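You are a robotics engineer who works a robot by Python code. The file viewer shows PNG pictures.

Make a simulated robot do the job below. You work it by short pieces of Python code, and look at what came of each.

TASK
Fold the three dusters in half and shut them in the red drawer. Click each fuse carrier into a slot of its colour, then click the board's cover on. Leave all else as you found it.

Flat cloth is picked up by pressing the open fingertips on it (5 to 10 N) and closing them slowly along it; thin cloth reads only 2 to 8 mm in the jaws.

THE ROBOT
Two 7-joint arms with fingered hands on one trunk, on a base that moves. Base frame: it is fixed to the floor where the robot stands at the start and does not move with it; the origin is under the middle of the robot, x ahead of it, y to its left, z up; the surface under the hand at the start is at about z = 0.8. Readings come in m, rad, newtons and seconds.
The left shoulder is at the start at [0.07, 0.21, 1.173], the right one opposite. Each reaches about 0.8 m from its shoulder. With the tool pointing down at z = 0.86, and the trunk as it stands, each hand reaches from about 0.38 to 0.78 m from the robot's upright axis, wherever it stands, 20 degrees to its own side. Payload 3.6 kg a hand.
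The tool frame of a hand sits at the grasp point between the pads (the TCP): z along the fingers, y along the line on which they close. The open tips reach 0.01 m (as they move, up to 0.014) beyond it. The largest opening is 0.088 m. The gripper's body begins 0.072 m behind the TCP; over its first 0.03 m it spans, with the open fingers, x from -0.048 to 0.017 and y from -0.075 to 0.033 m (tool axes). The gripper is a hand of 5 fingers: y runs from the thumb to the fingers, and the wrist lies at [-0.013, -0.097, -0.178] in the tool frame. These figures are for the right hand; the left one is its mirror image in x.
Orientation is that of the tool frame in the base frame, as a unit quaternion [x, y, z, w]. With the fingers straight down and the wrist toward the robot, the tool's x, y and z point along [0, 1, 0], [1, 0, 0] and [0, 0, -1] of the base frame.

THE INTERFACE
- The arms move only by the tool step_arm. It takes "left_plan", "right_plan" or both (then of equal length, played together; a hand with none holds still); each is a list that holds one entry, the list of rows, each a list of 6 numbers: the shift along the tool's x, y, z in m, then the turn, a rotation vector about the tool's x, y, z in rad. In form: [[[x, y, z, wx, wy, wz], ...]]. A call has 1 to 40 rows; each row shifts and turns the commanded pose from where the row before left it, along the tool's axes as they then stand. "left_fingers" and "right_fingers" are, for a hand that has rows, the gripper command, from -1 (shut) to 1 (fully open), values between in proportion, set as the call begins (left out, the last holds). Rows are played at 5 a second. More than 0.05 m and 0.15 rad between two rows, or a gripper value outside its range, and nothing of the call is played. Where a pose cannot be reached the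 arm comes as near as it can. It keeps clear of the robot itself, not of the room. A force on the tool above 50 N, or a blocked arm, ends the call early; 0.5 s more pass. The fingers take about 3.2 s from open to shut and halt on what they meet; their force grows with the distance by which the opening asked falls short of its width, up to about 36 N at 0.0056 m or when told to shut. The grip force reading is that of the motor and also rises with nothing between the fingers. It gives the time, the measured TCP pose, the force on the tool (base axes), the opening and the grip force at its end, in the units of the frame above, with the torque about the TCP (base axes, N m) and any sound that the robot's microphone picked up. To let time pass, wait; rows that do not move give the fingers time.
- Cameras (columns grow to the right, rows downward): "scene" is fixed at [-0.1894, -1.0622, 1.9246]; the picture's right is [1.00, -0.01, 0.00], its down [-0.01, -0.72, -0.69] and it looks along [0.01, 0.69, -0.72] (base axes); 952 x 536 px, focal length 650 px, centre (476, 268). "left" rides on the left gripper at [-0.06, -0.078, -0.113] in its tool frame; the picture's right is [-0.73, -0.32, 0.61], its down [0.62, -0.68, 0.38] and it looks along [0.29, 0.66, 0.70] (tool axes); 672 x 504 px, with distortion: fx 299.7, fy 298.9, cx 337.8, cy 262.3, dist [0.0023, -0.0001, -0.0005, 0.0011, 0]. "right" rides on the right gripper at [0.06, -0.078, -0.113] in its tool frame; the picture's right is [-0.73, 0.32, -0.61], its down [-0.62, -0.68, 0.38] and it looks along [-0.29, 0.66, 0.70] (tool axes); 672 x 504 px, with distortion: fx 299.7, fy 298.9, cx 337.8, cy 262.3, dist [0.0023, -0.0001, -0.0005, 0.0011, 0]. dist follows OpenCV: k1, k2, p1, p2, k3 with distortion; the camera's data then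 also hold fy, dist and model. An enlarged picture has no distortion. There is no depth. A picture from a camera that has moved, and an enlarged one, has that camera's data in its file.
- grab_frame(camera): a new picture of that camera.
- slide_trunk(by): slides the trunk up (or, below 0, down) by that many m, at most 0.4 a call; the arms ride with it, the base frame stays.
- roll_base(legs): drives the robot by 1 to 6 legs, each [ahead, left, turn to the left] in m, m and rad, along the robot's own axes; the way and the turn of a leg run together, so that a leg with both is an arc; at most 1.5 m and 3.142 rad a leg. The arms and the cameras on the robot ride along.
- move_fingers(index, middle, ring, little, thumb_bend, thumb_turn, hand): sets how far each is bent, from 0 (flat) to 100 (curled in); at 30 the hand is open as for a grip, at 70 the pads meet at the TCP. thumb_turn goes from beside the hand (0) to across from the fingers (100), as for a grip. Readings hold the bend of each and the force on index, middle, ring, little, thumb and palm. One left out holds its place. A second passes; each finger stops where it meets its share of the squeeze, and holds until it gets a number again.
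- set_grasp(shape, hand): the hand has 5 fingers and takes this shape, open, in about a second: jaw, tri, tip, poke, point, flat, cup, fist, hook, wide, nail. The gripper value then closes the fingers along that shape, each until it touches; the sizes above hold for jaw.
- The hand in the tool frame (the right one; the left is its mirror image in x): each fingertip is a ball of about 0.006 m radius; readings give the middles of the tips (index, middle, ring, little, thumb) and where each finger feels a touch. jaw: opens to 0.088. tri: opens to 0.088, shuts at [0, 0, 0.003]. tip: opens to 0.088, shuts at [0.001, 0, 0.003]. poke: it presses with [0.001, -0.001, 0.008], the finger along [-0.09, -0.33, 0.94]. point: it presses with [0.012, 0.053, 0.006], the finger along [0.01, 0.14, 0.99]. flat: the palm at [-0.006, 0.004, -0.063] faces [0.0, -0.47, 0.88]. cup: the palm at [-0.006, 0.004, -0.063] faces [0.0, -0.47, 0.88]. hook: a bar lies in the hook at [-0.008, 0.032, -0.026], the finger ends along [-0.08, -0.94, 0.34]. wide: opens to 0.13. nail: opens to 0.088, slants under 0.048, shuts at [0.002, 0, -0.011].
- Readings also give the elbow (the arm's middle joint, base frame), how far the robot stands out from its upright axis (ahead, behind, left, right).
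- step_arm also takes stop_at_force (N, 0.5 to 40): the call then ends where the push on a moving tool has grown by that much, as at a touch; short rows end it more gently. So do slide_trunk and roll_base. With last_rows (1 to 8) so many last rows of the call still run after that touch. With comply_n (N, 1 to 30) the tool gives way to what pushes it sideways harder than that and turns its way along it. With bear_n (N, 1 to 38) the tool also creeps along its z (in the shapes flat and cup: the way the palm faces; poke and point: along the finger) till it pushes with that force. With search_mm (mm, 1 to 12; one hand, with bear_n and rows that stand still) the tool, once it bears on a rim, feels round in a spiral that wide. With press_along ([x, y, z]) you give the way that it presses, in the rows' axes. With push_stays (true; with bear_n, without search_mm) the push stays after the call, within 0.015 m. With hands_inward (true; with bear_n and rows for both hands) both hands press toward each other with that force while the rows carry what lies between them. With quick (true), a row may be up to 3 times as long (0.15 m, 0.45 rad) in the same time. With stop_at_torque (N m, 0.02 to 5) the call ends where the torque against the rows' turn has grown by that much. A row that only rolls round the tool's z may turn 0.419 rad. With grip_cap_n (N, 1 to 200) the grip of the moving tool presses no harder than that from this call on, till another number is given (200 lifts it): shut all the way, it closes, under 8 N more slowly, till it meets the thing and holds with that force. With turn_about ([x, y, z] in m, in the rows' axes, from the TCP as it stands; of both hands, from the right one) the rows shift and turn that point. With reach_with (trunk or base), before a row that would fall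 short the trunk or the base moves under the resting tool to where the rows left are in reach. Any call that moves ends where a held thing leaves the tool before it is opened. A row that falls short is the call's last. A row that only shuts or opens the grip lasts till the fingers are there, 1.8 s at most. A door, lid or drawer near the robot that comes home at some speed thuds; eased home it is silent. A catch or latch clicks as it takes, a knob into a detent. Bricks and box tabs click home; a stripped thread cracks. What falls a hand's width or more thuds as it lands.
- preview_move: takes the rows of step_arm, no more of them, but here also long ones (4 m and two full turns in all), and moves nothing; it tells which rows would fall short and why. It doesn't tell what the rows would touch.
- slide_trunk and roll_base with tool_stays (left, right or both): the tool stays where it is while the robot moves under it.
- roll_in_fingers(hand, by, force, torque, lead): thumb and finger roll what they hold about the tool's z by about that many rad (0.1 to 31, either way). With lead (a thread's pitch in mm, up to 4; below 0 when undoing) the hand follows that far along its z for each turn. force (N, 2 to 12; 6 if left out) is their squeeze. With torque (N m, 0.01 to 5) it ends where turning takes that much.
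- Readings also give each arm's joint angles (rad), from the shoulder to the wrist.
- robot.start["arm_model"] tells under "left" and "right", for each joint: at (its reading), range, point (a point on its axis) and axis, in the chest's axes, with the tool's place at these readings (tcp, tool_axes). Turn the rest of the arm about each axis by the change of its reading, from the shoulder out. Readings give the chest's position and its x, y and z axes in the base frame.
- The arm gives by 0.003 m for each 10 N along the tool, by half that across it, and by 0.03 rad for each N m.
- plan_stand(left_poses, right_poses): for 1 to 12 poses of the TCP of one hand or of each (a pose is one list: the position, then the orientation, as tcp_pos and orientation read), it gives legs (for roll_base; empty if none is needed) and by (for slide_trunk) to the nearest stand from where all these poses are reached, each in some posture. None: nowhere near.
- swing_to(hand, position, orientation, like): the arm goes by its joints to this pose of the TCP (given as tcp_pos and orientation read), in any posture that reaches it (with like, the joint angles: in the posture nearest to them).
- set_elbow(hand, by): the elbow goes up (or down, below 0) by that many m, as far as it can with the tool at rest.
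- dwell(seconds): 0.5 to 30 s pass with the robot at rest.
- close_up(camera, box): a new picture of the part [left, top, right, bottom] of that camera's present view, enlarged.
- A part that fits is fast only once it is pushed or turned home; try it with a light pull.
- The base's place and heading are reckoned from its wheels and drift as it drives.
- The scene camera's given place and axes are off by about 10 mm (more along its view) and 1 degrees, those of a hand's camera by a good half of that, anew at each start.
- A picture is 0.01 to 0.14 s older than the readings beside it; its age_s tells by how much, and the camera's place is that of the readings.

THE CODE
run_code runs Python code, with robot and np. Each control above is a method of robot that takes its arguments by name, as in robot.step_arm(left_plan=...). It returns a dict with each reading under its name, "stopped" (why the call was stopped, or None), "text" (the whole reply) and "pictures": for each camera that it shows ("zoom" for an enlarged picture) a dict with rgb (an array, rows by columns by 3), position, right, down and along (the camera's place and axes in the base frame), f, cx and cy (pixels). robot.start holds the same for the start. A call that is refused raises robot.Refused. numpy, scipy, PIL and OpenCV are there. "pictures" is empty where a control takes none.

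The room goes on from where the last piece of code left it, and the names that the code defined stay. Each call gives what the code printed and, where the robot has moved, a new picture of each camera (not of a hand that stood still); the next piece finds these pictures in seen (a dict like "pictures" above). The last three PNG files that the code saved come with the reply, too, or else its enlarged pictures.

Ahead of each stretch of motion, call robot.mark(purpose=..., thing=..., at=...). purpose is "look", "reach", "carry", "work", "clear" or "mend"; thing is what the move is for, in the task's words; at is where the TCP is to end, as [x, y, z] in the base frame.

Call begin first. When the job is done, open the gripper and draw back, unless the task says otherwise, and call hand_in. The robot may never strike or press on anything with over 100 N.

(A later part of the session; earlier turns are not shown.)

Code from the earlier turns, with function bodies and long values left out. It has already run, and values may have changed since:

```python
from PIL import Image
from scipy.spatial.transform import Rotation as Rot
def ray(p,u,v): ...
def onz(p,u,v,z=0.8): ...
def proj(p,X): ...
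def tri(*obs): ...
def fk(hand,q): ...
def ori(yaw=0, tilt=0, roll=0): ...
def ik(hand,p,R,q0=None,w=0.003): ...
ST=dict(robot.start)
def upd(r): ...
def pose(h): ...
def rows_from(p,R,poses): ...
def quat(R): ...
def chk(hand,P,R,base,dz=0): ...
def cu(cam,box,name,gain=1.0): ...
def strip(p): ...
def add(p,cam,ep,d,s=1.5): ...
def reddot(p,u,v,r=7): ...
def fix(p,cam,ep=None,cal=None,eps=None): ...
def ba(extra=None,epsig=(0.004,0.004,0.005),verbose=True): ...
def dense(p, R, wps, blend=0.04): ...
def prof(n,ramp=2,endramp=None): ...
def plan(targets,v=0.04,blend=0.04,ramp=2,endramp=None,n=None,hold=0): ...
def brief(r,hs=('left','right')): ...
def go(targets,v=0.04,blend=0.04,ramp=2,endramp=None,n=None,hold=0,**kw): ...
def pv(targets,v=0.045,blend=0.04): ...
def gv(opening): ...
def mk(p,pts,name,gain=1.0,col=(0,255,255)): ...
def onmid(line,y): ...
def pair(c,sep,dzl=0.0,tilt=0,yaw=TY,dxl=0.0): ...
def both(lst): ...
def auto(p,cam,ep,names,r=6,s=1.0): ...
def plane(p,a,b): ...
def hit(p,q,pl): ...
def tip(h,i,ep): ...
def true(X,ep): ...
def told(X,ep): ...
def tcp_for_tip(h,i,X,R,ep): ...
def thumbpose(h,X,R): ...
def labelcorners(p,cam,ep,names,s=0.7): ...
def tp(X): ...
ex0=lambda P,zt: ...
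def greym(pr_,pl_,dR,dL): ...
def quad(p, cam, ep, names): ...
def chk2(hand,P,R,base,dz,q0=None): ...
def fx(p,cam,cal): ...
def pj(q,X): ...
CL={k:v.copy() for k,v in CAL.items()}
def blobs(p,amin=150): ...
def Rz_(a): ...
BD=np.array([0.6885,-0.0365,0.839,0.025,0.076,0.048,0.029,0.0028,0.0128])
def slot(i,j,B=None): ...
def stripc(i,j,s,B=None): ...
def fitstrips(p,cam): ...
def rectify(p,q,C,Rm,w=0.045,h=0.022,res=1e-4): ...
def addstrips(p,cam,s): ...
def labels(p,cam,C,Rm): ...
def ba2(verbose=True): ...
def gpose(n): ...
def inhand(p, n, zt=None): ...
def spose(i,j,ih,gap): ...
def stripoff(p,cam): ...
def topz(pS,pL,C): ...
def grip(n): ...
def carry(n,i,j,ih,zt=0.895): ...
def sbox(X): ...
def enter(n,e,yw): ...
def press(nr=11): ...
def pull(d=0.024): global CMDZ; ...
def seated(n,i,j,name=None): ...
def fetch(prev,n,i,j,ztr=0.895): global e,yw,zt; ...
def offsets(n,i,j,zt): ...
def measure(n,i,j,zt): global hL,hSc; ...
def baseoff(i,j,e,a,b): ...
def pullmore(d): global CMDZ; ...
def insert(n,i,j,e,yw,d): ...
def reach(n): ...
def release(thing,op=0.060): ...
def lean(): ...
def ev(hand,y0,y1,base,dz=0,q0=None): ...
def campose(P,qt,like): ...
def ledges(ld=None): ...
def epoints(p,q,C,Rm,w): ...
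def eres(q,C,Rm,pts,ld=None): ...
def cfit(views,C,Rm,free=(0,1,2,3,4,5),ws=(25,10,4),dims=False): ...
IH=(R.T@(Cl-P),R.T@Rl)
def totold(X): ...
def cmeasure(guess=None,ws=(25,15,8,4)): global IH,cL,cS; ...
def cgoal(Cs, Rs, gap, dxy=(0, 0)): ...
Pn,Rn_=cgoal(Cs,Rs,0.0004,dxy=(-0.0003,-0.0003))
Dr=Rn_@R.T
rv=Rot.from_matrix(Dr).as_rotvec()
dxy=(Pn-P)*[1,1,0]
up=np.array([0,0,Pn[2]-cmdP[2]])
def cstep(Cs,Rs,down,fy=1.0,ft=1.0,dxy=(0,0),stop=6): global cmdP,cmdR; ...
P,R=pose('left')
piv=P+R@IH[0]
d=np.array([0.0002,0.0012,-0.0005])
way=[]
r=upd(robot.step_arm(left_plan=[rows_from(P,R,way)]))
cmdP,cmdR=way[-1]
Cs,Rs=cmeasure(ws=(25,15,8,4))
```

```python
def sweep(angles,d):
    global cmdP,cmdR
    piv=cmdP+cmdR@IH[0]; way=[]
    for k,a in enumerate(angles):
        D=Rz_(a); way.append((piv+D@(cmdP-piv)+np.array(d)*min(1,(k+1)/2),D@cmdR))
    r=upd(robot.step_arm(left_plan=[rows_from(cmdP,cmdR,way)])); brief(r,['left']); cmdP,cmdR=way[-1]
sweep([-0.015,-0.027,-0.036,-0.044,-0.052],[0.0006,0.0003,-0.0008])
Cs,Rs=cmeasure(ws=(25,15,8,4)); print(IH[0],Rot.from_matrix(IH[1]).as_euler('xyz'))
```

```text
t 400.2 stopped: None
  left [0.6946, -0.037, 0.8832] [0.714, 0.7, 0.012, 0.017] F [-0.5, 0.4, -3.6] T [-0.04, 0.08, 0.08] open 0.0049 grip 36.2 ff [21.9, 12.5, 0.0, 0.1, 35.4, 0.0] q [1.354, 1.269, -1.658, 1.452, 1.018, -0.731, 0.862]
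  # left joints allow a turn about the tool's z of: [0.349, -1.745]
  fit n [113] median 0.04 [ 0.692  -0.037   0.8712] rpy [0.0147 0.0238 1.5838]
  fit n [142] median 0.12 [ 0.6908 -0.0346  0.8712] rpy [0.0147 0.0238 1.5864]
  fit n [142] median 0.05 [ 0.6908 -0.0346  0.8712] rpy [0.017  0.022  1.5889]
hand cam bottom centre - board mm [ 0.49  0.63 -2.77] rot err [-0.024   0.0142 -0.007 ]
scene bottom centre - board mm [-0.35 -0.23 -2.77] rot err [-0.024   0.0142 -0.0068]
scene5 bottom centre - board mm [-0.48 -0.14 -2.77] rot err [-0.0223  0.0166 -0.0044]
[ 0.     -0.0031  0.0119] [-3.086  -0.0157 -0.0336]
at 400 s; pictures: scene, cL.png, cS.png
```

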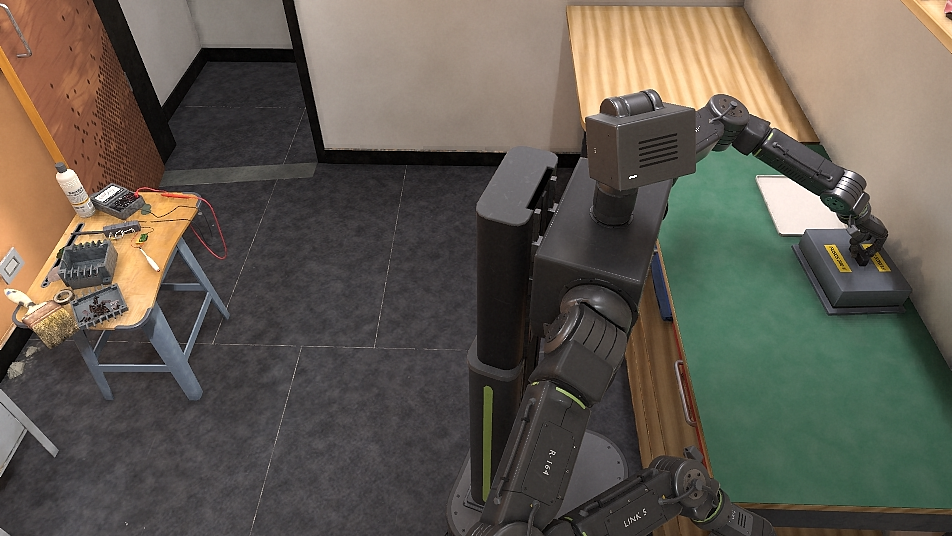

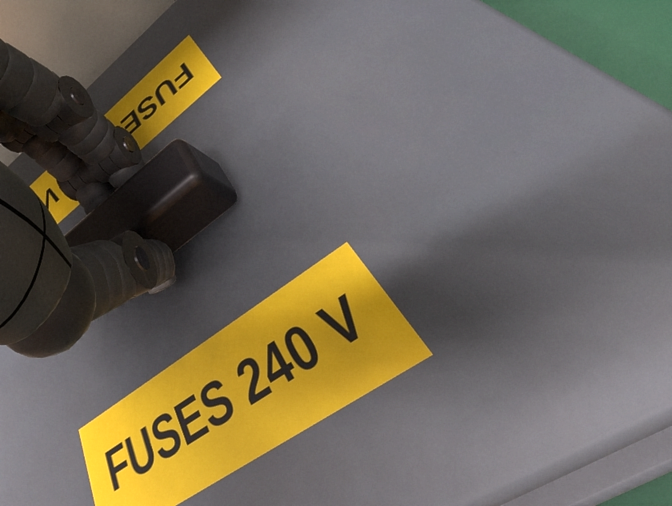

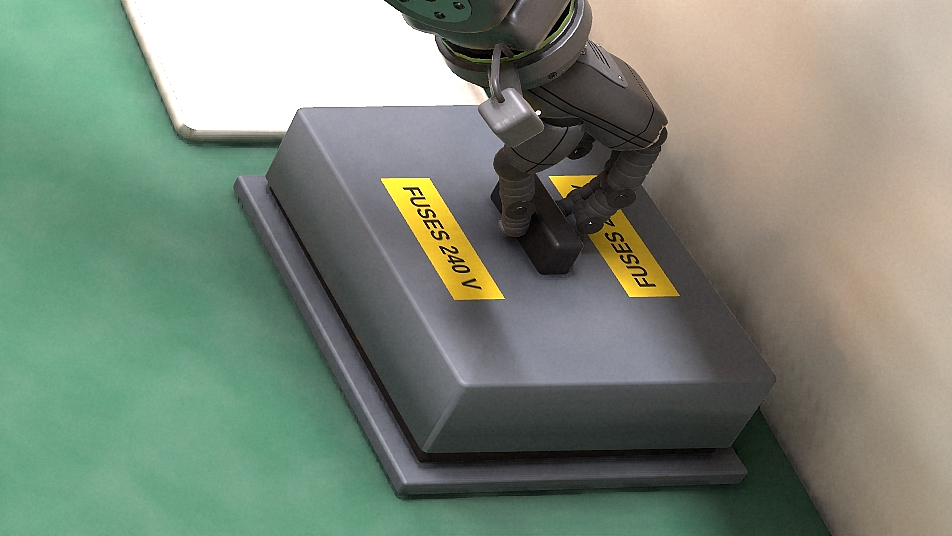

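```python
D=Rot.from_rotvec([0.018,-0.012,0.004]).as_matrix(); piv=cmdP+cmdR@IH[0]-[0,0,0.052]
P1=piv+D@(cmdP-piv)+[0.0001,-0.0002,0]
way=[(P1-[0,0,z],D@cmdR) for z in (0.001,0.003,0.005)]
r=upd(robot.step_arm(left_plan=[rows_from(cmdP,cmdR,way)])); brief(r,['left']); cmdP,cmdR=way[-1]
Cs,Rs=cmeasure(ws=(25,15,8,4))
```

```text
t 401.1 stopped: None
  left [0.6939, -0.0388, 0.8783] [0.713, 0.701, 0.02, 0.013] F [0.0, -0.5, -2.7] T [0.05, 0.11, 0.11] open 0.0049 grip 36.2 ff [21.8, 12.8, 0.1, 0.0, 35.2, 0.0] q [1.342, 1.262, -1.66, 1.461, 0.972, -0.735, 0.899]
  # left joints allow a turn about the tool's z of: [0.349, -1.745]
  fit n [113] median 0.04 [ 0.6915 -0.0385  0.8662] rpy [ 0.0074 -0.001   1.5845]
  fit n [141] median 0.05 [ 0.6905 -0.0357  0.8662] rpy [ 0.0074 -0.001   1.5866]
  fit n [141] median 0.05 [ 0.6905 -0.0357  0.8662] rpy [ 0.0073 -0.003   1.5873]
hand cam bottom centre - board mm [ 0.34  0.45 -7.76] rot err [ 0.0009  0.0074 -0.0061]
scene bottom centre - board mm [-0.33 -0.07 -7.76] rot err [ 0.0009  0.0074 -0.0065]
scene5 bottom centre - board mm [-0.32  0.03 -7.76] rot err [ 0.0029  0.0073 -0.0058]
at 401 s; pictures: scene, left, cL.png, cS.png
```

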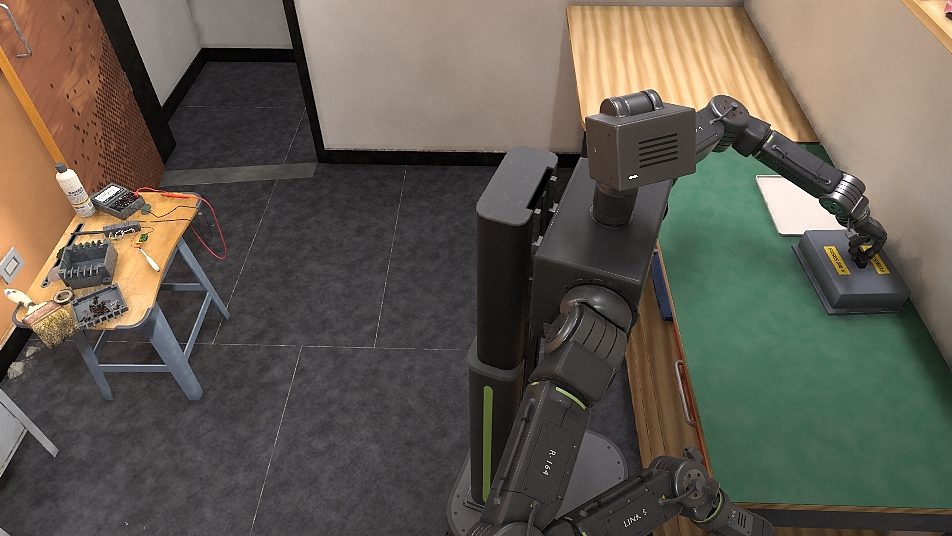

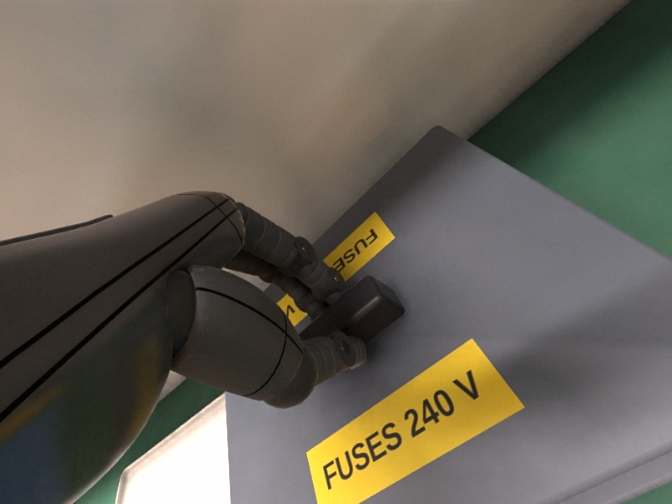

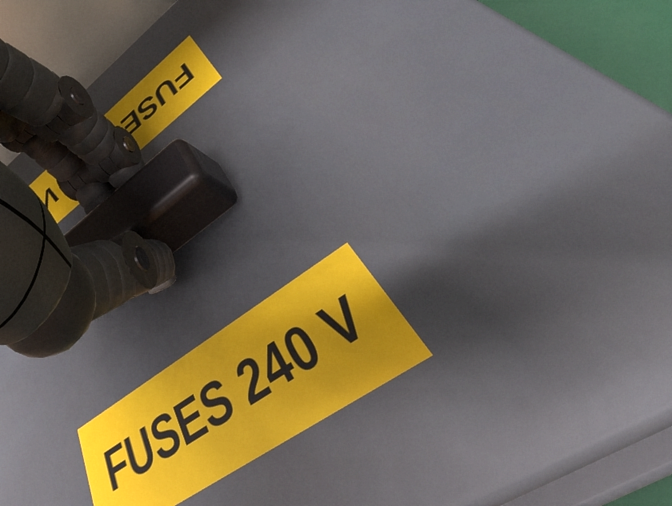

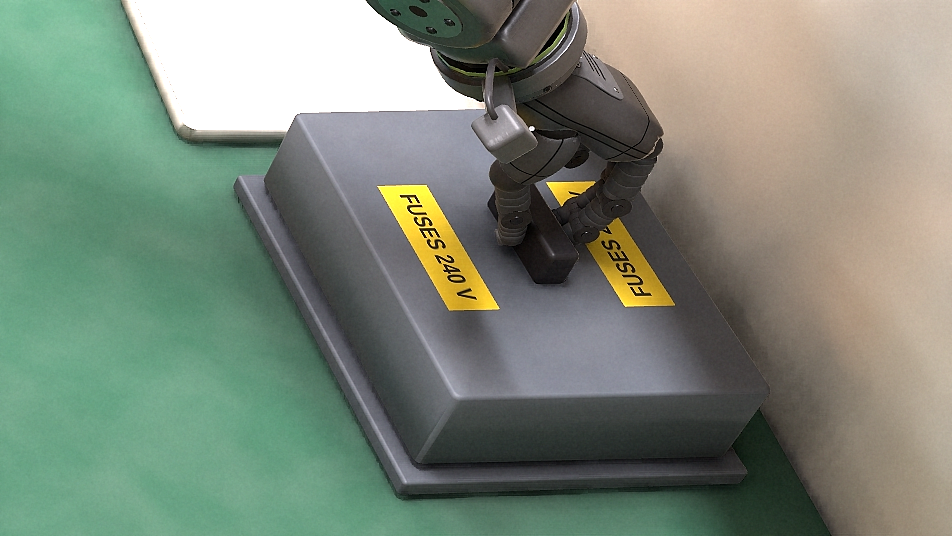

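```python
P,R=pose('left'); dn=R.T@np.array([0,0.05,-1.0]); dn/=np.linalg.norm(dn)
r=upd(robot.step_arm(left_plan=[[[0.0]*6]*11],bear_n=38,press_along=dn.tolist())); brief(r,['left'])
print(ST['left_fingertips'],ST['left_touch'])
Cs,Rs=cmeasure(ws=(25,15,8,4)); print(IH[0],Rot.from_matrix(IH[1]).as_euler('xyz'))
```

```text
t 403.5 stopped: None
  left [0.6927, -0.0396, 0.8725] [0.713, 0.701, 0.024, 0.022] F [-0.6, 2.7, 35.2] T [-0.11, 0.17, 0.06] open 0.0072 grip 35.8 ff [22.0, 19.3, 0.0, 0.1, 43.4, 0.1] q [1.311, 1.244, -1.655, 1.428, 0.958, -0.693, 0.911]
  # left_mean force: [0.35, 2.03, 23.38]
  # right_mean force: [0.0, -0.27, 1.01]
  # left joints allow a turn about the tool's z of: [0.175, -1.745]
  # heard: snap
[[-0.0068, 0.0103, 0.0039], [0.0077, 0.0088, 0.0024], [0.0203, -0.0035, -0.0551], [0.0315, -0.0049, -0.0582], [0.0003, -0.0119, 0.0011]] [[-0.0071, 0.0067, 0.0027], [0.0069, 0.0068, 0.0018], None, None, [-0.0002, -0.0094, 0.0023]]
  fit n [111] median 0.05 [ 0.6912 -0.0385  0.8637] rpy [0.0012 0.     1.5858]
  fit n [140] median 0.07 [ 0.6899 -0.0361  0.8637] rpy [0.0012 0.     1.5885]
  fit n [140] median 0.04 [ 0.69   -0.0361  0.8637] rpy [ 0.0007 -0.0022  1.5891]
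hand cam bottom centre - board mm [  0.41   0.32 -10.34] rot err [-0.      0.0012 -0.0048]
scene bottom centre - board mm [ -0.56  -0.55 -10.34] rot err [-0.      0.0012 -0.0046]
scene5 bottom centre - board mm [ -0.54  -0.43 -10.34] rot err [ 0.0021  0.0008 -0.004 ]
[ 0.001  -0.002   0.0087] [-3.0753 -0.0013 -0.0321]
at 404 s; pictures: scene, right, left, cL.png, cS.png
```

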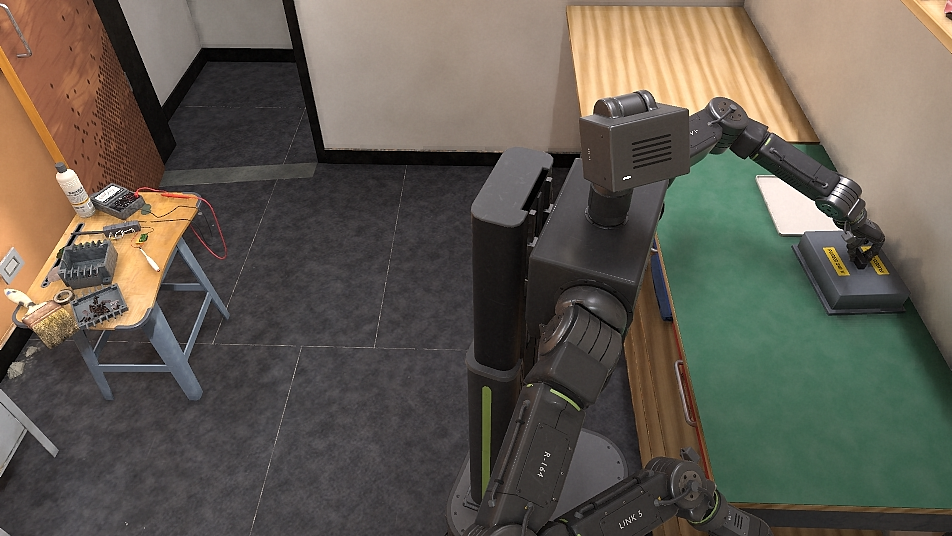

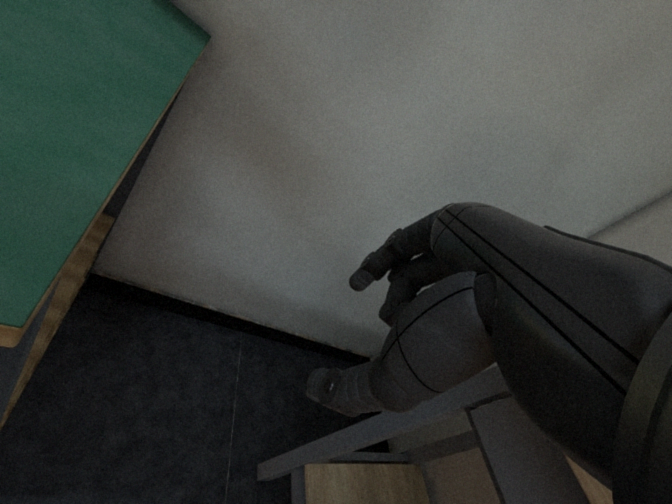

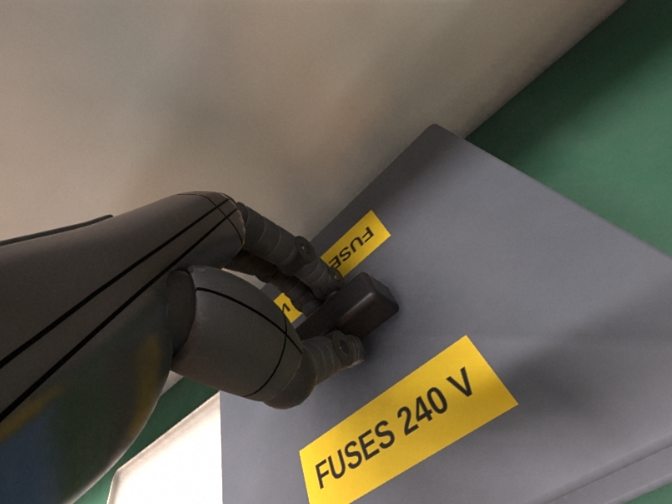

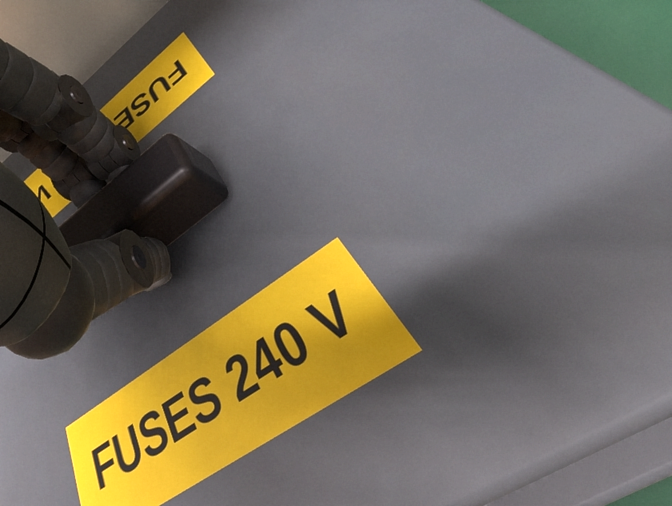

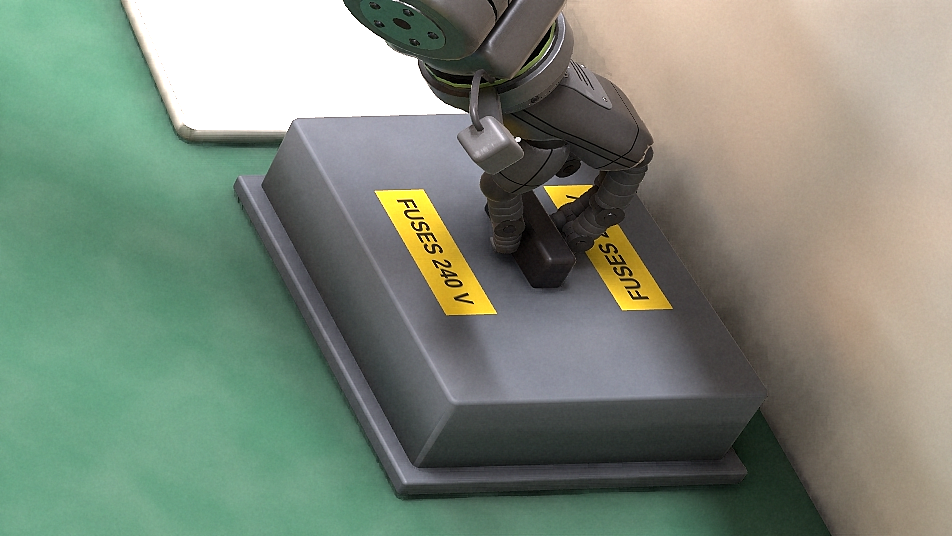

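```python
d=0.0265
r=upd(robot.step_arm(left_plan=[[list(-dn*d*f)+[0,0,0] for f in (0.3,0.35,0.25,0.1,0,0)]])); brief(r,['left'])
Cs,Rs=cmeasure(ws=(25,15,8,4))
```

```text
t 404.8 stopped: None
  left [0.6931, -0.0391, 0.8754] [0.714, 0.7, 0.021, 0.014] F [-3.5, -1.0, -10.9] T [-0.02, 0.03, 0.02] open 0.0068 grip 35.6 ff [17.4, 13.9, 0.0, 0.1, 35.5, 0.1] q [1.321, 1.264, -1.639, 1.466, 0.956, -0.735, 0.906]
  # left_mean force: [-3.91, -0.78, -9.99]
  # right_mean force: [-0.23, -0.26, 1.34]
  # left joints allow a turn about the tool's z of: [0.349, -1.745]
  fit n [112] median 0.05 [ 0.6912 -0.0387  0.8638] rpy [ 0.0007 -0.      1.5858]
  fit n [140] median 0.04 [ 0.6898 -0.0363  0.8638] rpy [ 0.0007 -0.      1.5882]
  fit n [140] median 0.03 [ 0.6898 -0.0362  0.8638] rpy [ 0.0009 -0.0021  1.5892]
hand cam bottom centre - board mm [  0.37   0.17 -10.19] rot err [-0.      0.0007 -0.0048]
scene bottom centre - board mm [ -0.65  -0.67 -10.19] rot err [-0.      0.0007 -0.0049]
scene5 bottom centre - board mm [ -0.66  -0.56 -10.19] rot err [ 0.0021  0.001  -0.0039]
at 405 s; pictures: scene, right, cL.png, cS.png
```

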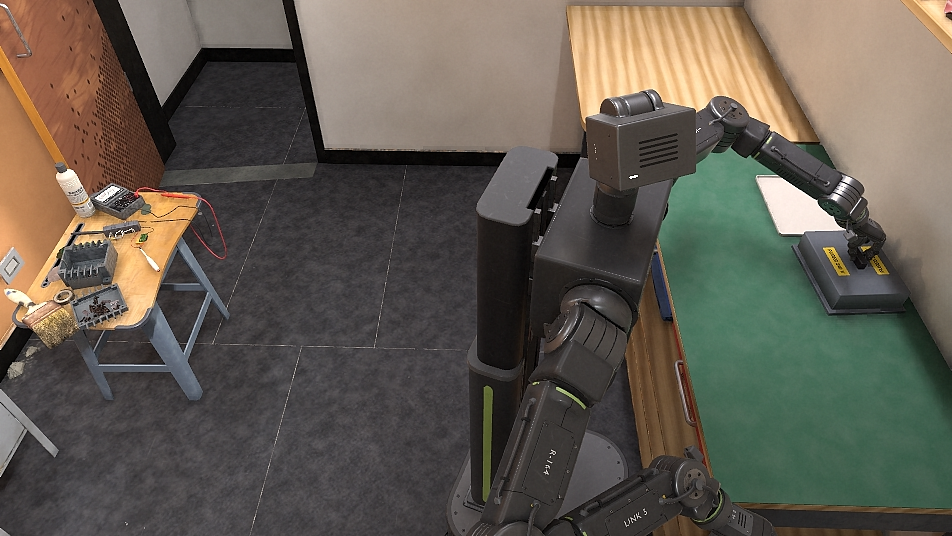

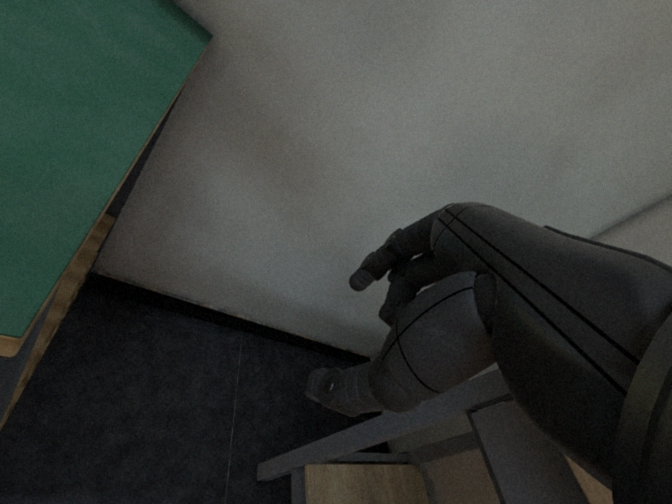

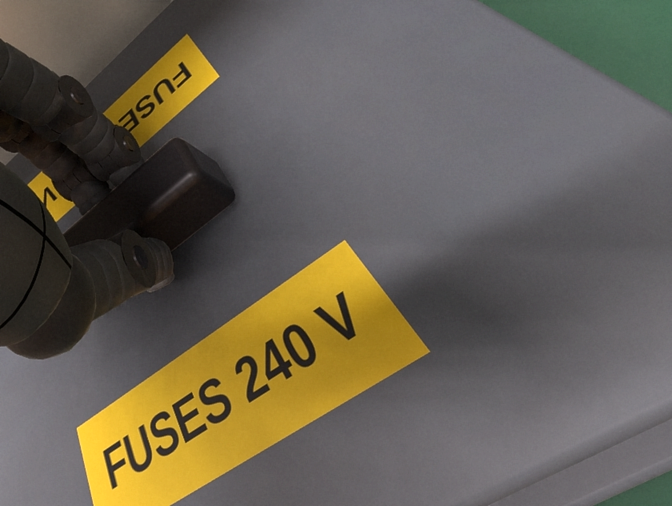

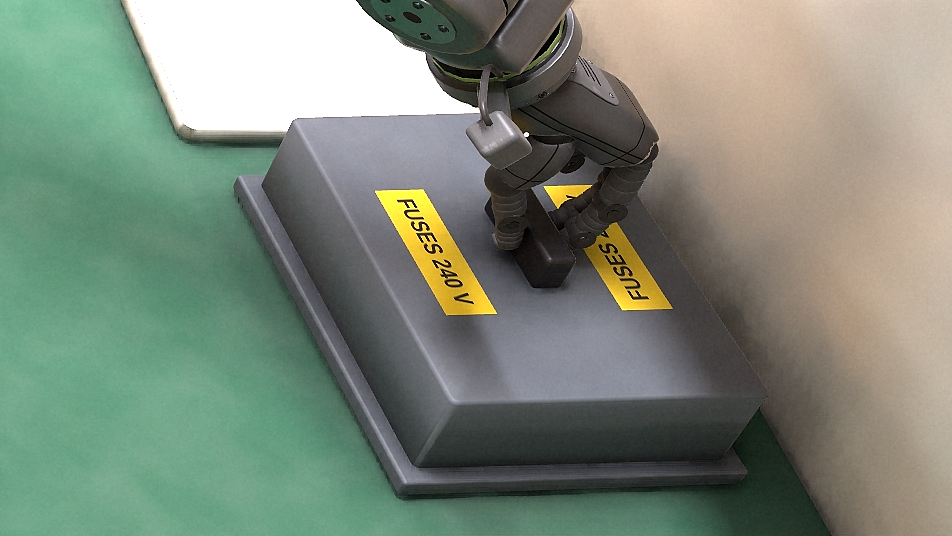

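```python
end=np.array([0.53,-0.05,0.97])
robot.mark(purpose='clear',thing="board's cover",at=end.tolist())
r=upd(robot.step_arm(left_plan=[[[0.0]*6]],left_fingers=gv(0.035))); brief(r,['left'])
P,R=pose('left')
if max(ST['left_finger forces'])<1.5:
    r=go({'left':[(P+[0,0,0.05],R),(end,ori(0,0))]},v=0.04,blend=0.03,left_fingers=1)
fS=cu('scene',[732,160,952,330],'fS',1.3)
dS=cu('scene',[600,190,800,530],'dS',1.4)
Cs2,Rs2=cfit([(fS,fx(fS,'scene',CL))],Cs,Rs,free=(0,1,5),ws=(8,4)); print((Cs2-Cs)*1000)
im=Image.fromarray(np.hstack([robot.start['pictures']['scene']['rgb'],robot.grab_frame(camera='scene')['pictures']['scene']['rgb']])); im.save('cmp.png')
```

```text
t 407.5 stopped: None
  left [0.6927, -0.0391, 0.8752] [0.713, 0.7, 0.023, 0.015] F [0.6, 0.0, -1.0] T [-0.05, 0.0, -0.02] open 0.035 grip 0.1 ff [0.0, 0.0, 0.1, 0.0, 0.0, 0.0] q [1.316, 1.264, -1.639, 1.466, 0.948, -0.731, 0.913]
  # left_mean force: [0.84, -0.25, -1.88]
  # right_mean force: [-0.27, -0.28, 1.3]
  # left joints allow a turn about the tool's z of: [0.349, -1.745]
t 409.8 stopped: None
  left [0.5315, -0.0492, 0.9741] [0.709, 0.705, 0.0, 0.0] F [1.3, -0.7, -1.0] T [0.04, 0.09, 0.03] open 0.0825 grip 0.0 ff [0.1, 0.0, 0.0, 0.0, 0.1, 0.0] q [1.403, 1.696, -1.489, 2.222, 0.981, -1.124, 1.063]
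  # left joints allow a turn about the tool's z of: [1.745, -0.349]
  fit n [160] median 0.04 [ 0.6898 -0.0361  0.8638] rpy [ 0.0007 -0.      1.5879]
[-0.0418  0.1098  0.    ]
at 410 s; pictures: scene, left, fS.png, dS.png, cmp.png
```

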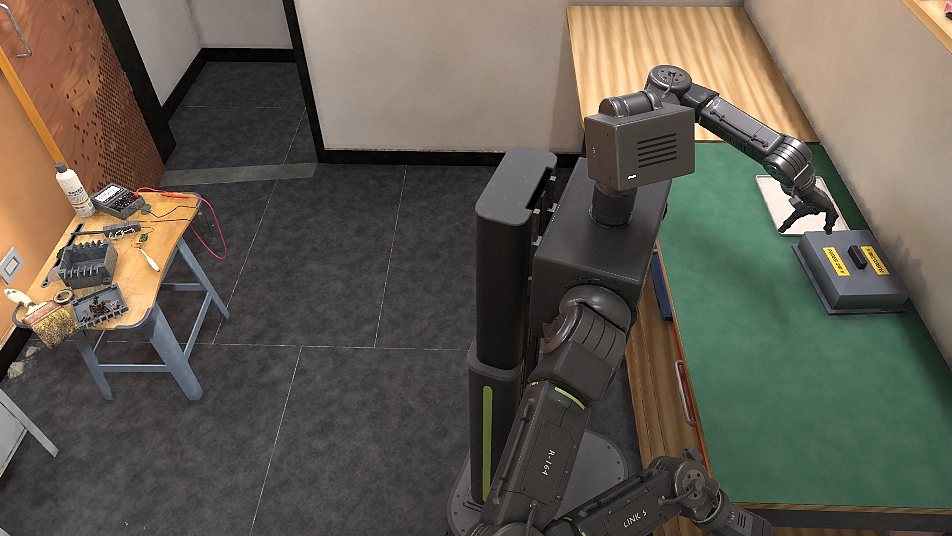

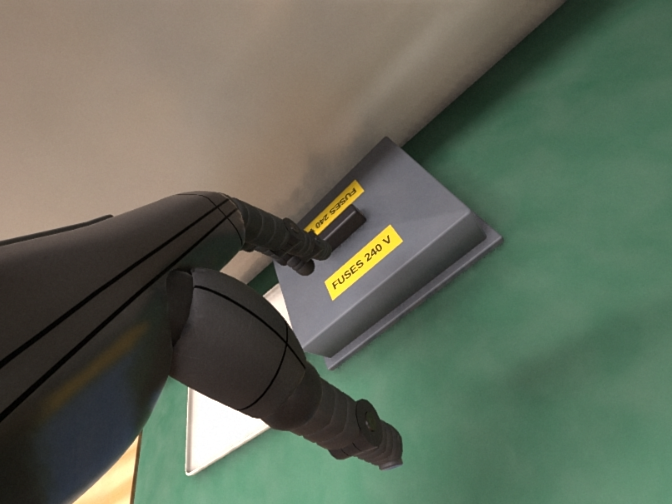

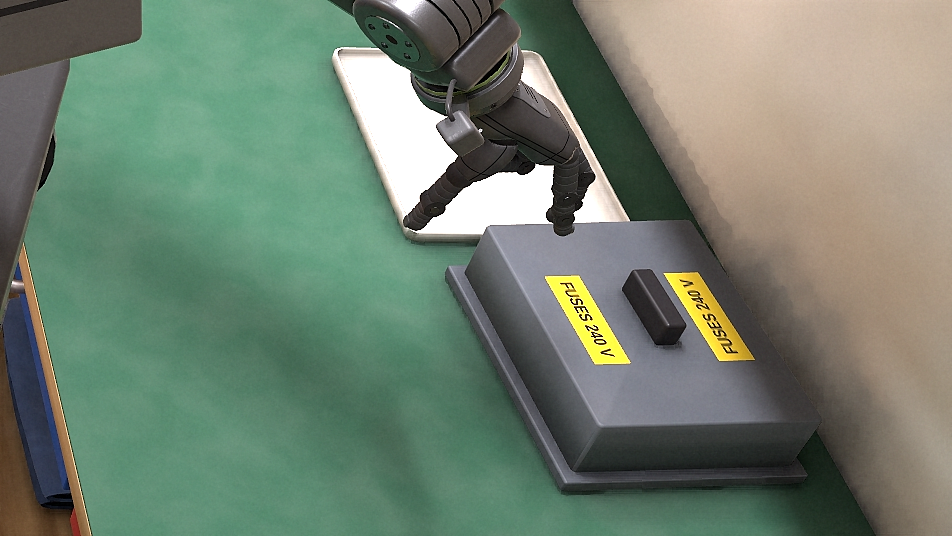

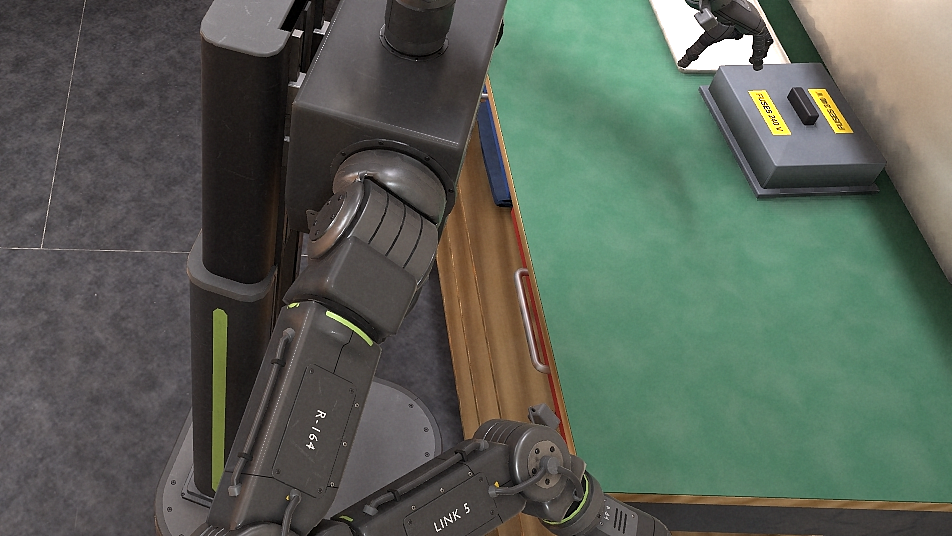

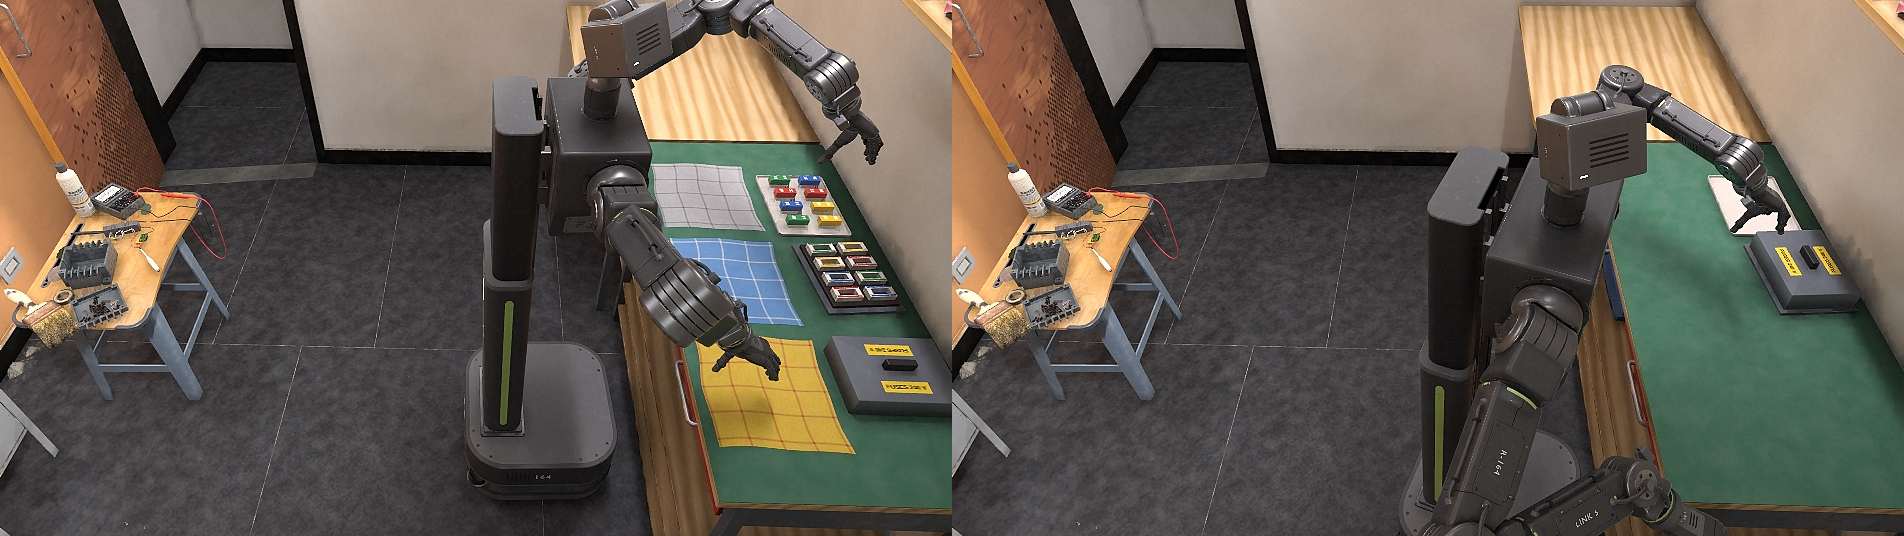

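Request:
hand_in()

```text
Handed in.
```

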